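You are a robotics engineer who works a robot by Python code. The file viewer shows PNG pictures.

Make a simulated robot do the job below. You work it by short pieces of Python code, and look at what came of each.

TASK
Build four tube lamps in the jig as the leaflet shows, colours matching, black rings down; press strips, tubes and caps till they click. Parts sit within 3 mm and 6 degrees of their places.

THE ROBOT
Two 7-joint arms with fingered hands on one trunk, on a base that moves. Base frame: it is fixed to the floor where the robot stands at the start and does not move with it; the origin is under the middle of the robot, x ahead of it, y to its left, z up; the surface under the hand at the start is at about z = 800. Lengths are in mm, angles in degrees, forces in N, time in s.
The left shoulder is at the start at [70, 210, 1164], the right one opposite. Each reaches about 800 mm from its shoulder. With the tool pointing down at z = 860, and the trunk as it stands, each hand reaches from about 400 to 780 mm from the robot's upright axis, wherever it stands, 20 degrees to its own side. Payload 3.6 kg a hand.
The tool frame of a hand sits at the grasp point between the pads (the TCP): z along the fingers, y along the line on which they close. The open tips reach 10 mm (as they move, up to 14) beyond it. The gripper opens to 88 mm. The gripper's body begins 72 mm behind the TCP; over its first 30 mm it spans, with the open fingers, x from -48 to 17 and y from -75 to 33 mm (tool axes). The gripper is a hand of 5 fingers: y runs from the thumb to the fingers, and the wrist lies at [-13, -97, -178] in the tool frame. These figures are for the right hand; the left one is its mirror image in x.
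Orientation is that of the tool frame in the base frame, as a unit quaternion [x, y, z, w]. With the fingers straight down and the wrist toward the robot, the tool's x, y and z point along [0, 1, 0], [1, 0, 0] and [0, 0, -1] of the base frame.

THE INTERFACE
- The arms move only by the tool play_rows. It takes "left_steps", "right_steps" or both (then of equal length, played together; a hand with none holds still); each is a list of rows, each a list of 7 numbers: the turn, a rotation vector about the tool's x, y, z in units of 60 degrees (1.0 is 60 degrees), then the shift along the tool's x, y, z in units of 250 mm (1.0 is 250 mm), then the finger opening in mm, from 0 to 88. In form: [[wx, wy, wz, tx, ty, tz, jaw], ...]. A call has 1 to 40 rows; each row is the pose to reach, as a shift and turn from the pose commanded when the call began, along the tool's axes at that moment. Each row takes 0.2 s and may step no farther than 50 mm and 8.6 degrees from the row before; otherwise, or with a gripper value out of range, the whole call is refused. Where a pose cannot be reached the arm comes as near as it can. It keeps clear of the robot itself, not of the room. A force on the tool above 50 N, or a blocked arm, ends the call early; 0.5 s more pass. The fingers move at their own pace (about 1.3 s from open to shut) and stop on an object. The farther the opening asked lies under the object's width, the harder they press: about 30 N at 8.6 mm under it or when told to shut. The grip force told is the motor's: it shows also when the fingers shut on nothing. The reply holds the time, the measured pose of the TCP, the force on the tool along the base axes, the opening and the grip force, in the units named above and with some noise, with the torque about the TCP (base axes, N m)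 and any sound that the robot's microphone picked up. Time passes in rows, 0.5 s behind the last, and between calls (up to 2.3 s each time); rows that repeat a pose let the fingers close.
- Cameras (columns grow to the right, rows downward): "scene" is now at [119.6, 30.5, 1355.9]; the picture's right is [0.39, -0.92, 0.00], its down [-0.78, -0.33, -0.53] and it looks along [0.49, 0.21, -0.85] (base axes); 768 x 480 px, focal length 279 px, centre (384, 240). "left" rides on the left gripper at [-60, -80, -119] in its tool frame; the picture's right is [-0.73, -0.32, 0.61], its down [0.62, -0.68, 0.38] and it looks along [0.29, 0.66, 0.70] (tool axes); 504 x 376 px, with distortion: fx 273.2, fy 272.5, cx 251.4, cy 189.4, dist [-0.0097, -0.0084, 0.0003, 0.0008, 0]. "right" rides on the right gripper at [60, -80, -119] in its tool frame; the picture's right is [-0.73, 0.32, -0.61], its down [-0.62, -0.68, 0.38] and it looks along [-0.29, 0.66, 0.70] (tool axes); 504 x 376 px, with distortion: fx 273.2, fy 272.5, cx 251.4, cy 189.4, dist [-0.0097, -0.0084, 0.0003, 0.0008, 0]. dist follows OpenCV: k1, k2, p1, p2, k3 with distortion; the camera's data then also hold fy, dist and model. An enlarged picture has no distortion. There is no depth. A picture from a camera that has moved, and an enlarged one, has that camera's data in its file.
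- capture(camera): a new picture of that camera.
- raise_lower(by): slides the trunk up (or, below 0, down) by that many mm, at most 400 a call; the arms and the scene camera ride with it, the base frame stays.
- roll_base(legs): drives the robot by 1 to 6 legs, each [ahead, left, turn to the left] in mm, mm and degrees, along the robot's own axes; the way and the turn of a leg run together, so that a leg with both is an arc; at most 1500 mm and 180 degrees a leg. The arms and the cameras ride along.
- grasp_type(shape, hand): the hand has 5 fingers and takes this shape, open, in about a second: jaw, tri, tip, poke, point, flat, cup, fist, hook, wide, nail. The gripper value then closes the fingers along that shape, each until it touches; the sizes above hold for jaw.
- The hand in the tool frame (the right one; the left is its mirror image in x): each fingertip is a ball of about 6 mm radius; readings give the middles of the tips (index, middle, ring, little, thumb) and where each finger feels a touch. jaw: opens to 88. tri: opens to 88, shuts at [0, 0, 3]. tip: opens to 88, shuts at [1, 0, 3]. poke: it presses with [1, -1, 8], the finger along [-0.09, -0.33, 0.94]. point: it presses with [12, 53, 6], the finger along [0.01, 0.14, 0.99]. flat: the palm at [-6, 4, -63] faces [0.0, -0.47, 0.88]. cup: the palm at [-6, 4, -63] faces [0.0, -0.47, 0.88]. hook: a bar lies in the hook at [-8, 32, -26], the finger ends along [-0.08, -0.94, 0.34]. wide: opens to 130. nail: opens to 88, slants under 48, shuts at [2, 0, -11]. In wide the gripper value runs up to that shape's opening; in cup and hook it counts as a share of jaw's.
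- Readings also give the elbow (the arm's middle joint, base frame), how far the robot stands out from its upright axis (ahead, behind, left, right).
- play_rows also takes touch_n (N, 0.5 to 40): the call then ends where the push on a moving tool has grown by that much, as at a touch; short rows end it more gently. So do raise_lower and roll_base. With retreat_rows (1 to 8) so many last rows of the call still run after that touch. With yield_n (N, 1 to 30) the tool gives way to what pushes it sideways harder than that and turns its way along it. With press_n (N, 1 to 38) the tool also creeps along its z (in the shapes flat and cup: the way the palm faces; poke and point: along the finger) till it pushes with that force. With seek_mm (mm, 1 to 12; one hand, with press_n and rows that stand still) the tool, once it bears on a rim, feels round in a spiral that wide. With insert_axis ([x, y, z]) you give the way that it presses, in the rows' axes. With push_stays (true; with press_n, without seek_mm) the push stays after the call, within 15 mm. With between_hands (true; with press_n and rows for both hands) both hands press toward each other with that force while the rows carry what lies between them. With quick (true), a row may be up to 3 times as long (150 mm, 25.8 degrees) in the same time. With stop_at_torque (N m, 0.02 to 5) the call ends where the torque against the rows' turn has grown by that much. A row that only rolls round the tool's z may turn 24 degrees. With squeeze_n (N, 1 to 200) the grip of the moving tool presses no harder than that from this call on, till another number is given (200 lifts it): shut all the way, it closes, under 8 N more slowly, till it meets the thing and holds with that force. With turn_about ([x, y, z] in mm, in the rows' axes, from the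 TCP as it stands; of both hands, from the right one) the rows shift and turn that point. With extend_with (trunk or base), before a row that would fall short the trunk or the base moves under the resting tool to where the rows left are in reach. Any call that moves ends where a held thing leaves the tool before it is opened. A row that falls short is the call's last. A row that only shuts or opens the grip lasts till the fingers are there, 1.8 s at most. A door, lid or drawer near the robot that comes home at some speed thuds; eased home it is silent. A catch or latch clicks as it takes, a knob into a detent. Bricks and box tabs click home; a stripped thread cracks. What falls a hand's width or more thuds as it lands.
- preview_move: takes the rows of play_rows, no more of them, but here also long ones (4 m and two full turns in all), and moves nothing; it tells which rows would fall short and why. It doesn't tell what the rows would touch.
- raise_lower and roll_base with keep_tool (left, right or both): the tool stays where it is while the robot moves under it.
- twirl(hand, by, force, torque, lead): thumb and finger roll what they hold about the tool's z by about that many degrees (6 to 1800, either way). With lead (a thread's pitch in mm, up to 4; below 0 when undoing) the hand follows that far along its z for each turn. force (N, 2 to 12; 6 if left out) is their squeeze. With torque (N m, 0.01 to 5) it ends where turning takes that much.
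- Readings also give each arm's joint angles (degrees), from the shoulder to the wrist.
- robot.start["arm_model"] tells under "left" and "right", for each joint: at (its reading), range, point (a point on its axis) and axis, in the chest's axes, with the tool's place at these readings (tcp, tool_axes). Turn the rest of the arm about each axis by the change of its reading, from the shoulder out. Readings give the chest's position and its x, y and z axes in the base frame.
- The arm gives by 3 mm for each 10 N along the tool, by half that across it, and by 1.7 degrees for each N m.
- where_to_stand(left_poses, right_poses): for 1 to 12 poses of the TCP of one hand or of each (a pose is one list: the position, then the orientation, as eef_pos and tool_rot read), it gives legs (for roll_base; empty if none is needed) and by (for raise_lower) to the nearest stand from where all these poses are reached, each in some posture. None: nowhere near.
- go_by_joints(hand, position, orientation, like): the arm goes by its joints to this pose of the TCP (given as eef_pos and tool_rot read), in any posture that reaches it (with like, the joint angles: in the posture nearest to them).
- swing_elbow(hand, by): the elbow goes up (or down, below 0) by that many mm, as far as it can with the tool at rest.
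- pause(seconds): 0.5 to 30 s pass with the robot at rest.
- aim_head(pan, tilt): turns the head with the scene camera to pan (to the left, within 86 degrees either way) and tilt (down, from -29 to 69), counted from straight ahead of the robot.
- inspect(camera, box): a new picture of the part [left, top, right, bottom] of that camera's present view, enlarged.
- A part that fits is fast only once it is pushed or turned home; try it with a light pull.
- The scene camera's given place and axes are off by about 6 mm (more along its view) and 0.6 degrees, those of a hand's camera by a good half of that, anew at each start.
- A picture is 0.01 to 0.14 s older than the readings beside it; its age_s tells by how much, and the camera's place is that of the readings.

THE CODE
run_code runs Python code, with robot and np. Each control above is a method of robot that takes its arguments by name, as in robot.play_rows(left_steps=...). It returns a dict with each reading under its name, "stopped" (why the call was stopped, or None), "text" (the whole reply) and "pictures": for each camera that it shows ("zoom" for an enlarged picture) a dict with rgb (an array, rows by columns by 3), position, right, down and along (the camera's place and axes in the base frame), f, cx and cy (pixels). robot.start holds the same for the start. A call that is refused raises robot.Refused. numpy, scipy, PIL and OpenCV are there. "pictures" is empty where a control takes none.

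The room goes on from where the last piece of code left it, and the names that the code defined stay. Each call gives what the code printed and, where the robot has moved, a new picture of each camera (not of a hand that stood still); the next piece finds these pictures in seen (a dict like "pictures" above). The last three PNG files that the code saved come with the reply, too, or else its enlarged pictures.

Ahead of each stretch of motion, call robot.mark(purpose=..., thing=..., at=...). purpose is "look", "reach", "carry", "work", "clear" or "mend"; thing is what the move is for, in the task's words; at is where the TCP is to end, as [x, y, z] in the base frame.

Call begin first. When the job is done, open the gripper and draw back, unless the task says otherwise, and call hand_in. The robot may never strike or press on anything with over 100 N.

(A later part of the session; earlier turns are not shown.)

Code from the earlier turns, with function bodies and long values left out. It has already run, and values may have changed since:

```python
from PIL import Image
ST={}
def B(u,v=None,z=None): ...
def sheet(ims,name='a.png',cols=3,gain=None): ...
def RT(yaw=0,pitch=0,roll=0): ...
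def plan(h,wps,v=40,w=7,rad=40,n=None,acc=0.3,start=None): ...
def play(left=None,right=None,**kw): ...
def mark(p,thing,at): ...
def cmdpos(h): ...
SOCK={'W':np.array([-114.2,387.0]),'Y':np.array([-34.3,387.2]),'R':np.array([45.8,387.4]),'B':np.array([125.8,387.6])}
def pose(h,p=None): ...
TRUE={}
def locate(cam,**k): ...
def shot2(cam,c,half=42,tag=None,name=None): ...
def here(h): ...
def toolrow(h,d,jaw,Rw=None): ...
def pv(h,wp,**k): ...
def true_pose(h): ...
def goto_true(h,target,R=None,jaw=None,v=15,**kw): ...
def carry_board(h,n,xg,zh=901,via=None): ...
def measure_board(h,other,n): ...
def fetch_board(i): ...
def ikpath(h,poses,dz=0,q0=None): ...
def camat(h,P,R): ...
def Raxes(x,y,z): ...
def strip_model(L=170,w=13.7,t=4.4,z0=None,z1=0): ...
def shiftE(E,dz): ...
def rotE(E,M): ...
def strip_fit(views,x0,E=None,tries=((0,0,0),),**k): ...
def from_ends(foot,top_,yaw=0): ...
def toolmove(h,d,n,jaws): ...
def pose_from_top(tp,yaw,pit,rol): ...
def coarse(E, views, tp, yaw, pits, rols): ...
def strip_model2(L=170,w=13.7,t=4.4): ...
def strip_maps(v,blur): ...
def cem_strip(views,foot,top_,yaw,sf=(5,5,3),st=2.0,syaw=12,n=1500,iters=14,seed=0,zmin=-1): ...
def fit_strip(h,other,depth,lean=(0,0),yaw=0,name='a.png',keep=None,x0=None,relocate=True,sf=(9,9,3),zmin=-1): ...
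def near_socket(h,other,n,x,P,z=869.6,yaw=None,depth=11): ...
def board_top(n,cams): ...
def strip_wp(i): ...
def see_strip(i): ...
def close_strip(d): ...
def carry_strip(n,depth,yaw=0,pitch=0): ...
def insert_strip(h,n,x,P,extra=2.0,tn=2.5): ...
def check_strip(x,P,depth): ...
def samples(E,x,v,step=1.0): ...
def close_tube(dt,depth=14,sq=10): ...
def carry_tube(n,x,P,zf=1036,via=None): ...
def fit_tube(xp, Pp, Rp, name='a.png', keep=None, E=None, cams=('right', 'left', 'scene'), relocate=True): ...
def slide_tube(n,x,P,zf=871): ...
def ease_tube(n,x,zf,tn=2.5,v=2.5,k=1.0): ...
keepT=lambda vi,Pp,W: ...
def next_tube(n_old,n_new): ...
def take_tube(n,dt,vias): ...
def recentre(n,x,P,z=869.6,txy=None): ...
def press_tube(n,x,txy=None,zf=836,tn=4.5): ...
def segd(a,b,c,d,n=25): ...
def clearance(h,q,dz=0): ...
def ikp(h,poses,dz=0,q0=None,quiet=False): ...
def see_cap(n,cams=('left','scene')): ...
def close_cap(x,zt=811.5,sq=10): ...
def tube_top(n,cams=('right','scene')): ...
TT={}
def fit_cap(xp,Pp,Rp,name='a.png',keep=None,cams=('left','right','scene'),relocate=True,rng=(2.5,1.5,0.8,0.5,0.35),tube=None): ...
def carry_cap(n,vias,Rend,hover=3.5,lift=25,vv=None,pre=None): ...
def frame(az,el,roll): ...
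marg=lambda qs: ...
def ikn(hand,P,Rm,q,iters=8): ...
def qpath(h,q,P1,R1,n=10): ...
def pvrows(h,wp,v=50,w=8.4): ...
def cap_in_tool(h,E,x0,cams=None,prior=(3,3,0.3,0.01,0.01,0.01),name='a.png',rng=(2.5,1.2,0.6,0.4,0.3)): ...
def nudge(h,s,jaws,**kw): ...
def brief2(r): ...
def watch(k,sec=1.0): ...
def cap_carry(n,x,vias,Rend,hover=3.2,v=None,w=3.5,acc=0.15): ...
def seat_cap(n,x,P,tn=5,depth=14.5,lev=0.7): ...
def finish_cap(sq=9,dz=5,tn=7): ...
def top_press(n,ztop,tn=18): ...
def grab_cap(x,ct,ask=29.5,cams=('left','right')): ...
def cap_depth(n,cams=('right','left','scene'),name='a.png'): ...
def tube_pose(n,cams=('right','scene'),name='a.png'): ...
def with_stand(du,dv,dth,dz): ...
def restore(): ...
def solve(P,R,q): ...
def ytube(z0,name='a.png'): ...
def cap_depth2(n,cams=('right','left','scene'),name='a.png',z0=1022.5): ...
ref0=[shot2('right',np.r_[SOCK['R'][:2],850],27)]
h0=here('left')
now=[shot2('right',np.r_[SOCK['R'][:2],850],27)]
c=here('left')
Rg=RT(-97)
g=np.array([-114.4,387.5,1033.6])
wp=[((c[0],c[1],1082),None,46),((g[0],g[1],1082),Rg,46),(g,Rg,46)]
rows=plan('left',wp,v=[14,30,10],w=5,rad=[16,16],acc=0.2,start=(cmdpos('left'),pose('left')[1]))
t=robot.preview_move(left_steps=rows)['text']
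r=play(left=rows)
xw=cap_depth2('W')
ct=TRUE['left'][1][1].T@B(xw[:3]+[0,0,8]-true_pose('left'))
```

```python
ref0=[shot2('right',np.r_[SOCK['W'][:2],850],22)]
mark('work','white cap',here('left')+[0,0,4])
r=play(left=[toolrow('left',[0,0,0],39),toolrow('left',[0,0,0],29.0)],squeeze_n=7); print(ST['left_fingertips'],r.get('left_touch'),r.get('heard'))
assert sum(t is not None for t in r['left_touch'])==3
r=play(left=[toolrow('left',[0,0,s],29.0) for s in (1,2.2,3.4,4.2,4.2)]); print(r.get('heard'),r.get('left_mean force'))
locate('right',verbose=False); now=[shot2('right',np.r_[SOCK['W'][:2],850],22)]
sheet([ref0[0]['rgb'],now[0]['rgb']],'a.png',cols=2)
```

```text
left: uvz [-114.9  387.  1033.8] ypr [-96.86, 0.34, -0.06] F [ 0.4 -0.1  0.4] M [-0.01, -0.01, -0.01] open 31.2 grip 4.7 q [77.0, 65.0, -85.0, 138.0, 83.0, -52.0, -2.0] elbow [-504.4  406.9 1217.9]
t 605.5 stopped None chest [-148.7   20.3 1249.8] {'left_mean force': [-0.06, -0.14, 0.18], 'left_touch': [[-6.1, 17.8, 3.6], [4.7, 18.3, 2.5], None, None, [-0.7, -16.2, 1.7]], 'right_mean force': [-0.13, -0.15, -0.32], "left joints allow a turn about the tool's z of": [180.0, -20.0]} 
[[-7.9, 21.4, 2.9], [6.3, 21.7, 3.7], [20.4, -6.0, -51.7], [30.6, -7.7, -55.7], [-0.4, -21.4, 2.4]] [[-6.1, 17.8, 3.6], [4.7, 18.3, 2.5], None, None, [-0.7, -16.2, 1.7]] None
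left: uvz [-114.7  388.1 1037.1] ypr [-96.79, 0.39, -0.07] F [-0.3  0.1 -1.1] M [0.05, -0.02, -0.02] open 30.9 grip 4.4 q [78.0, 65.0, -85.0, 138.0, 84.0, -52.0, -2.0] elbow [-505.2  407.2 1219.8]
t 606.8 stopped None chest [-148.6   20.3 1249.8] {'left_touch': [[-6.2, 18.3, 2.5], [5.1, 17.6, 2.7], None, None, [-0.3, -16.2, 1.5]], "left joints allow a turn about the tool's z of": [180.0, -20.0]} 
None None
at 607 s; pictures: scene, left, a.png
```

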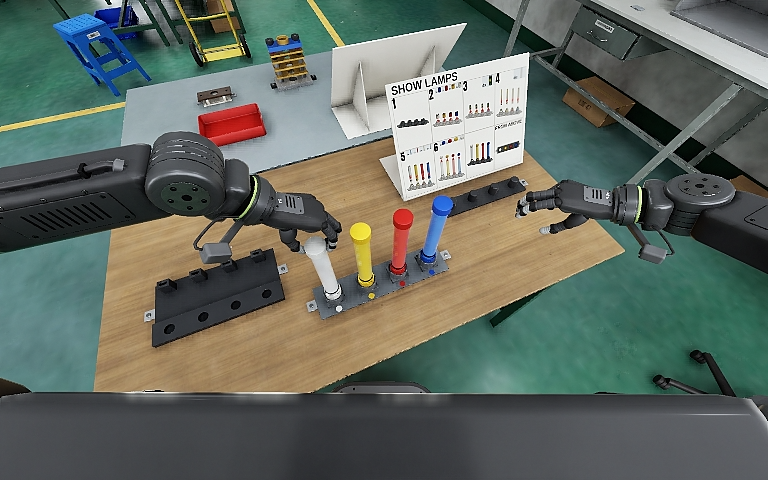

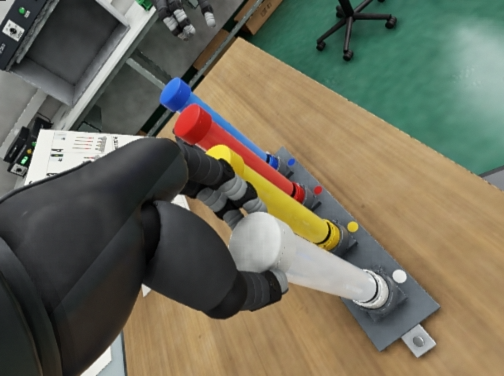

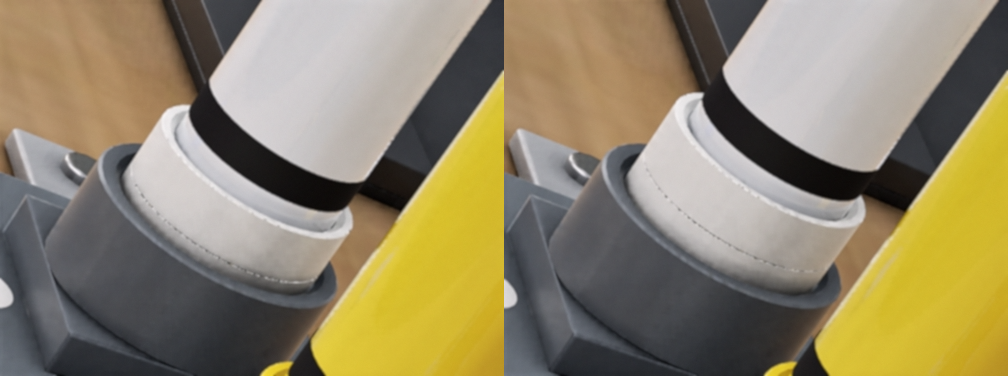

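```python
c=here('left'); end=np.array([-200,470,1150.]); mark('clear','white cap',end)
r=play(left=[toolrow('left',[0,0,-s],j) for s,j in ((1.5,29),(3.2,29),(4.4,29),(4.4,29),(4.4,36),(4.4,46),(4.0,46))]); print(r.get('heard'),r.get('left_touch'),r['left_opening'])
c=here('left'); wp=[((c[0],c[1],1090),None,48),(end,RT(-97),80)]
ikp('left',[(w_[0],RT(-97)) for w_ in wp])
rows=plan('left',wp,v=[14,28],w=5,rad=20,acc=0.2,start=(cmdpos('left'),pose('left')[1])); t=robot.preview_move(left_steps=rows)['text']; print(len(rows),t[:200]); assert t.startswith('every')
r=play(left=rows); print(r.get('heard'))
```

```text
left: uvz [-114.5  387.4 1033.2] ypr [-96.84, 0.33, -0.09] F [-0.4 -0.2 -0.5] M [-0.02, -0.0, 0.0] open 46.1 grip 0.0 q [77.0, 65.0, -85.0, 137.0, 83.0, -52.0, -2.0] elbow [-506.6  408.7 1220.3]
t 609.4 stopped None chest [-148.7   20.3 1249.8] {"left joints allow a turn about the tool's z of": [180.0, -20.0]} 
None None 46.1
   [-114.  387. 1090.] [-97.  -0.   0.] [ 84.  65. -80. 138.  93. -58.  -2.] err 0.0 elb [-500.  409. 1241.] clr ('thumb', 13) ('thumb', 56) minJ6 53
   [-200.  470. 1150.] [-97.  -0.   0.] [ 89.  77. -73. 122. 116. -71. -29.] err 0.2 elb [-548.  365. 1257.] clr ('thumb', 63) ('thumb', 173) minJ6 59
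13 every row is in reach
left fingertips at the last pose, as now bent (base frame): [[353.0, 341.0, 1147.0], [366.0, 345.0, 1147.0], [370.0, 382.0, 1197.0], [378.0, 385.0, 1202.0], [343.0, 399.0, 1147.0
left: uvz [-198.8  470.2 1150.4] ypr [-96.97, -0.07, 0.02] F [ 0.8 -0.6 -0.4] M [-0.0, -0.03, 0.0] open 80.4 grip 0.0 q [87.0, 77.0, -72.0, 123.0, 115.0, -70.0, -28.0] elbow [-550.3  367.8 1253. ]
t 613.3 stopped None chest [-150.5   20.3 1250.5] {"left joints allow a turn about the tool's z of": [60.0, -70.0]} 
None
at 613 s; pictures: scene, left
```

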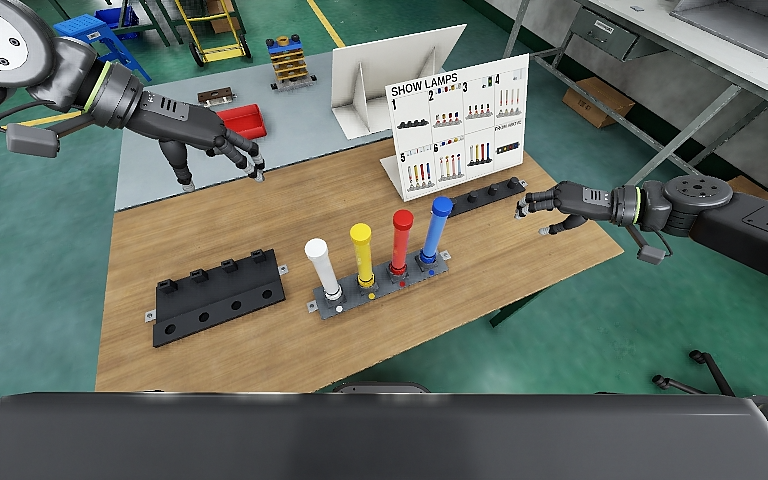

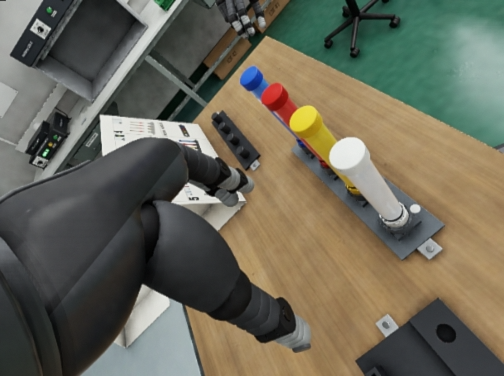

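```python
locate('right',verbose=False)
TT['B']=np.array([125.0,386.7,1033.8])
for k in 'WYRB':
    xt=tube_pose(k,cams=('right','scene'),name='tmp.png'); xw=cap_depth2(k,cams=('right','scene'),name='tmp.png')
    print(k,'foot off',(xt[:2]-SOCK[k][:2]).round(2),'z',xt[2].round(2),'tilt',xt[4:].round(2),'| cap off',(xw[:2]-SOCK[k][:2]).round(2),'z',xw[2].round(2),'tilt',xw[4:].round(2))
import os; os.remove('tmp.png')
a=robot.inspect(camera='scene',box=[280,180,490,325])['pictures']['zoom']['rgb']; b=robot.inspect(camera='scene',box=[375,45,545,205])['pictures']['zoom']['rgb']
Image.fromarray(a).save('a.png'); Image.fromarray(b).save('b.png')
```

```text
pose [-114.25, 386.72, 840.15, -0.0, -0.01, 0.17] inliers [(196, 278), (239, 274), (77, 278), (139, 274)]
W top [-114.3  386.2 1033.9]
pose [-114.36, 386.8, 1022.04, 0.0, -0.0, 0.09] inliers [(131, 188), (103, 182)]
W foot off [0.4 0.2] z 840.15 tilt [-0.   0.2] | cap off [0.3 0.3] z 1022.04 tilt [-0.   0.1]
pose [-35.2, 386.87, 840.07, -0.0, -0.09, 0.18] inliers [(163, 278), (218, 276), (68, 278), (159, 276)]
Y top [ -35.5  386.3 1033.9]
pose [-35.51, 387.12, 1023.36, 0.0, 0.14, 0.17] inliers [(121, 186), (150, 182)]
Y foot off [-0.4  0.4] z 840.07 tilt [-0.1  0.2] | cap off [-0.8  0.7] z 1023.36 tilt [0.1 0.2]
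pose [44.75, 386.72, 839.81, 0.0, -0.39, 0.01] inliers [(188, 276), (172, 276), (54, 276), (119, 276)]
R top [  43.4  386.7 1033.6]
pose [44.88, 386.94, 1023.3, 0.0, 0.11, -0.27] inliers [(95, 184), (156, 184)]
R foot off [-0.5  0.2] z 839.81 tilt [-0.4  0. ] | cap off [-0.3  0.5] z 1023.3 tilt [ 0.1 -0.3]
pose [124.85, 387.1, 839.74, -0.0, -0.13, 0.03] inliers [(243, 276), (237, 276), (77, 276), (145, 276)]
B top [ 124.4  387.  1033.5]
pose [124.55, 387.06, 1023.41, -0.0, -0.27, 0.11] inliers [(97, 184), (153, 186)]
B foot off [-0.3  0.7] z 839.74 tilt [-0.1  0. ] | cap off [-0.6  0.6] z 1023.41 tilt [-0.3  0.1]
at 613 s; pictures: a.png, b.png
```

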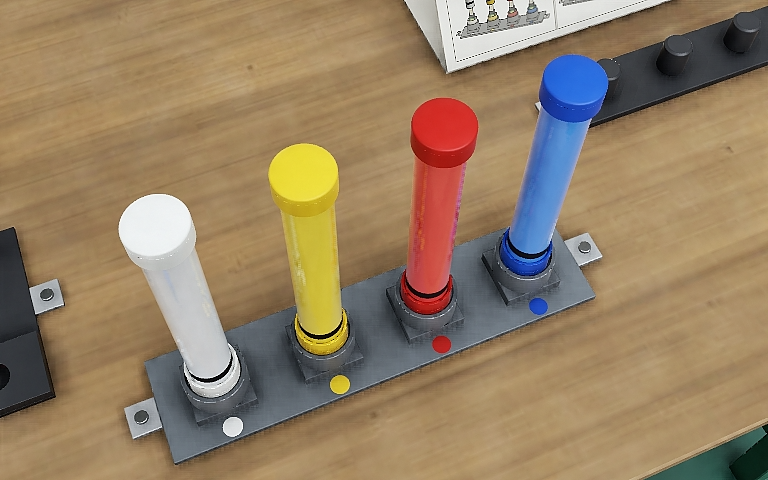

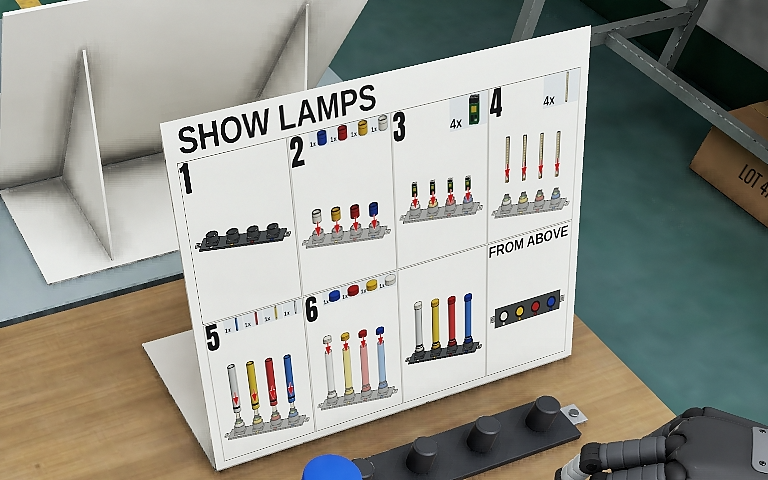

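Request:
hand_in()

```text
Handed in.
```

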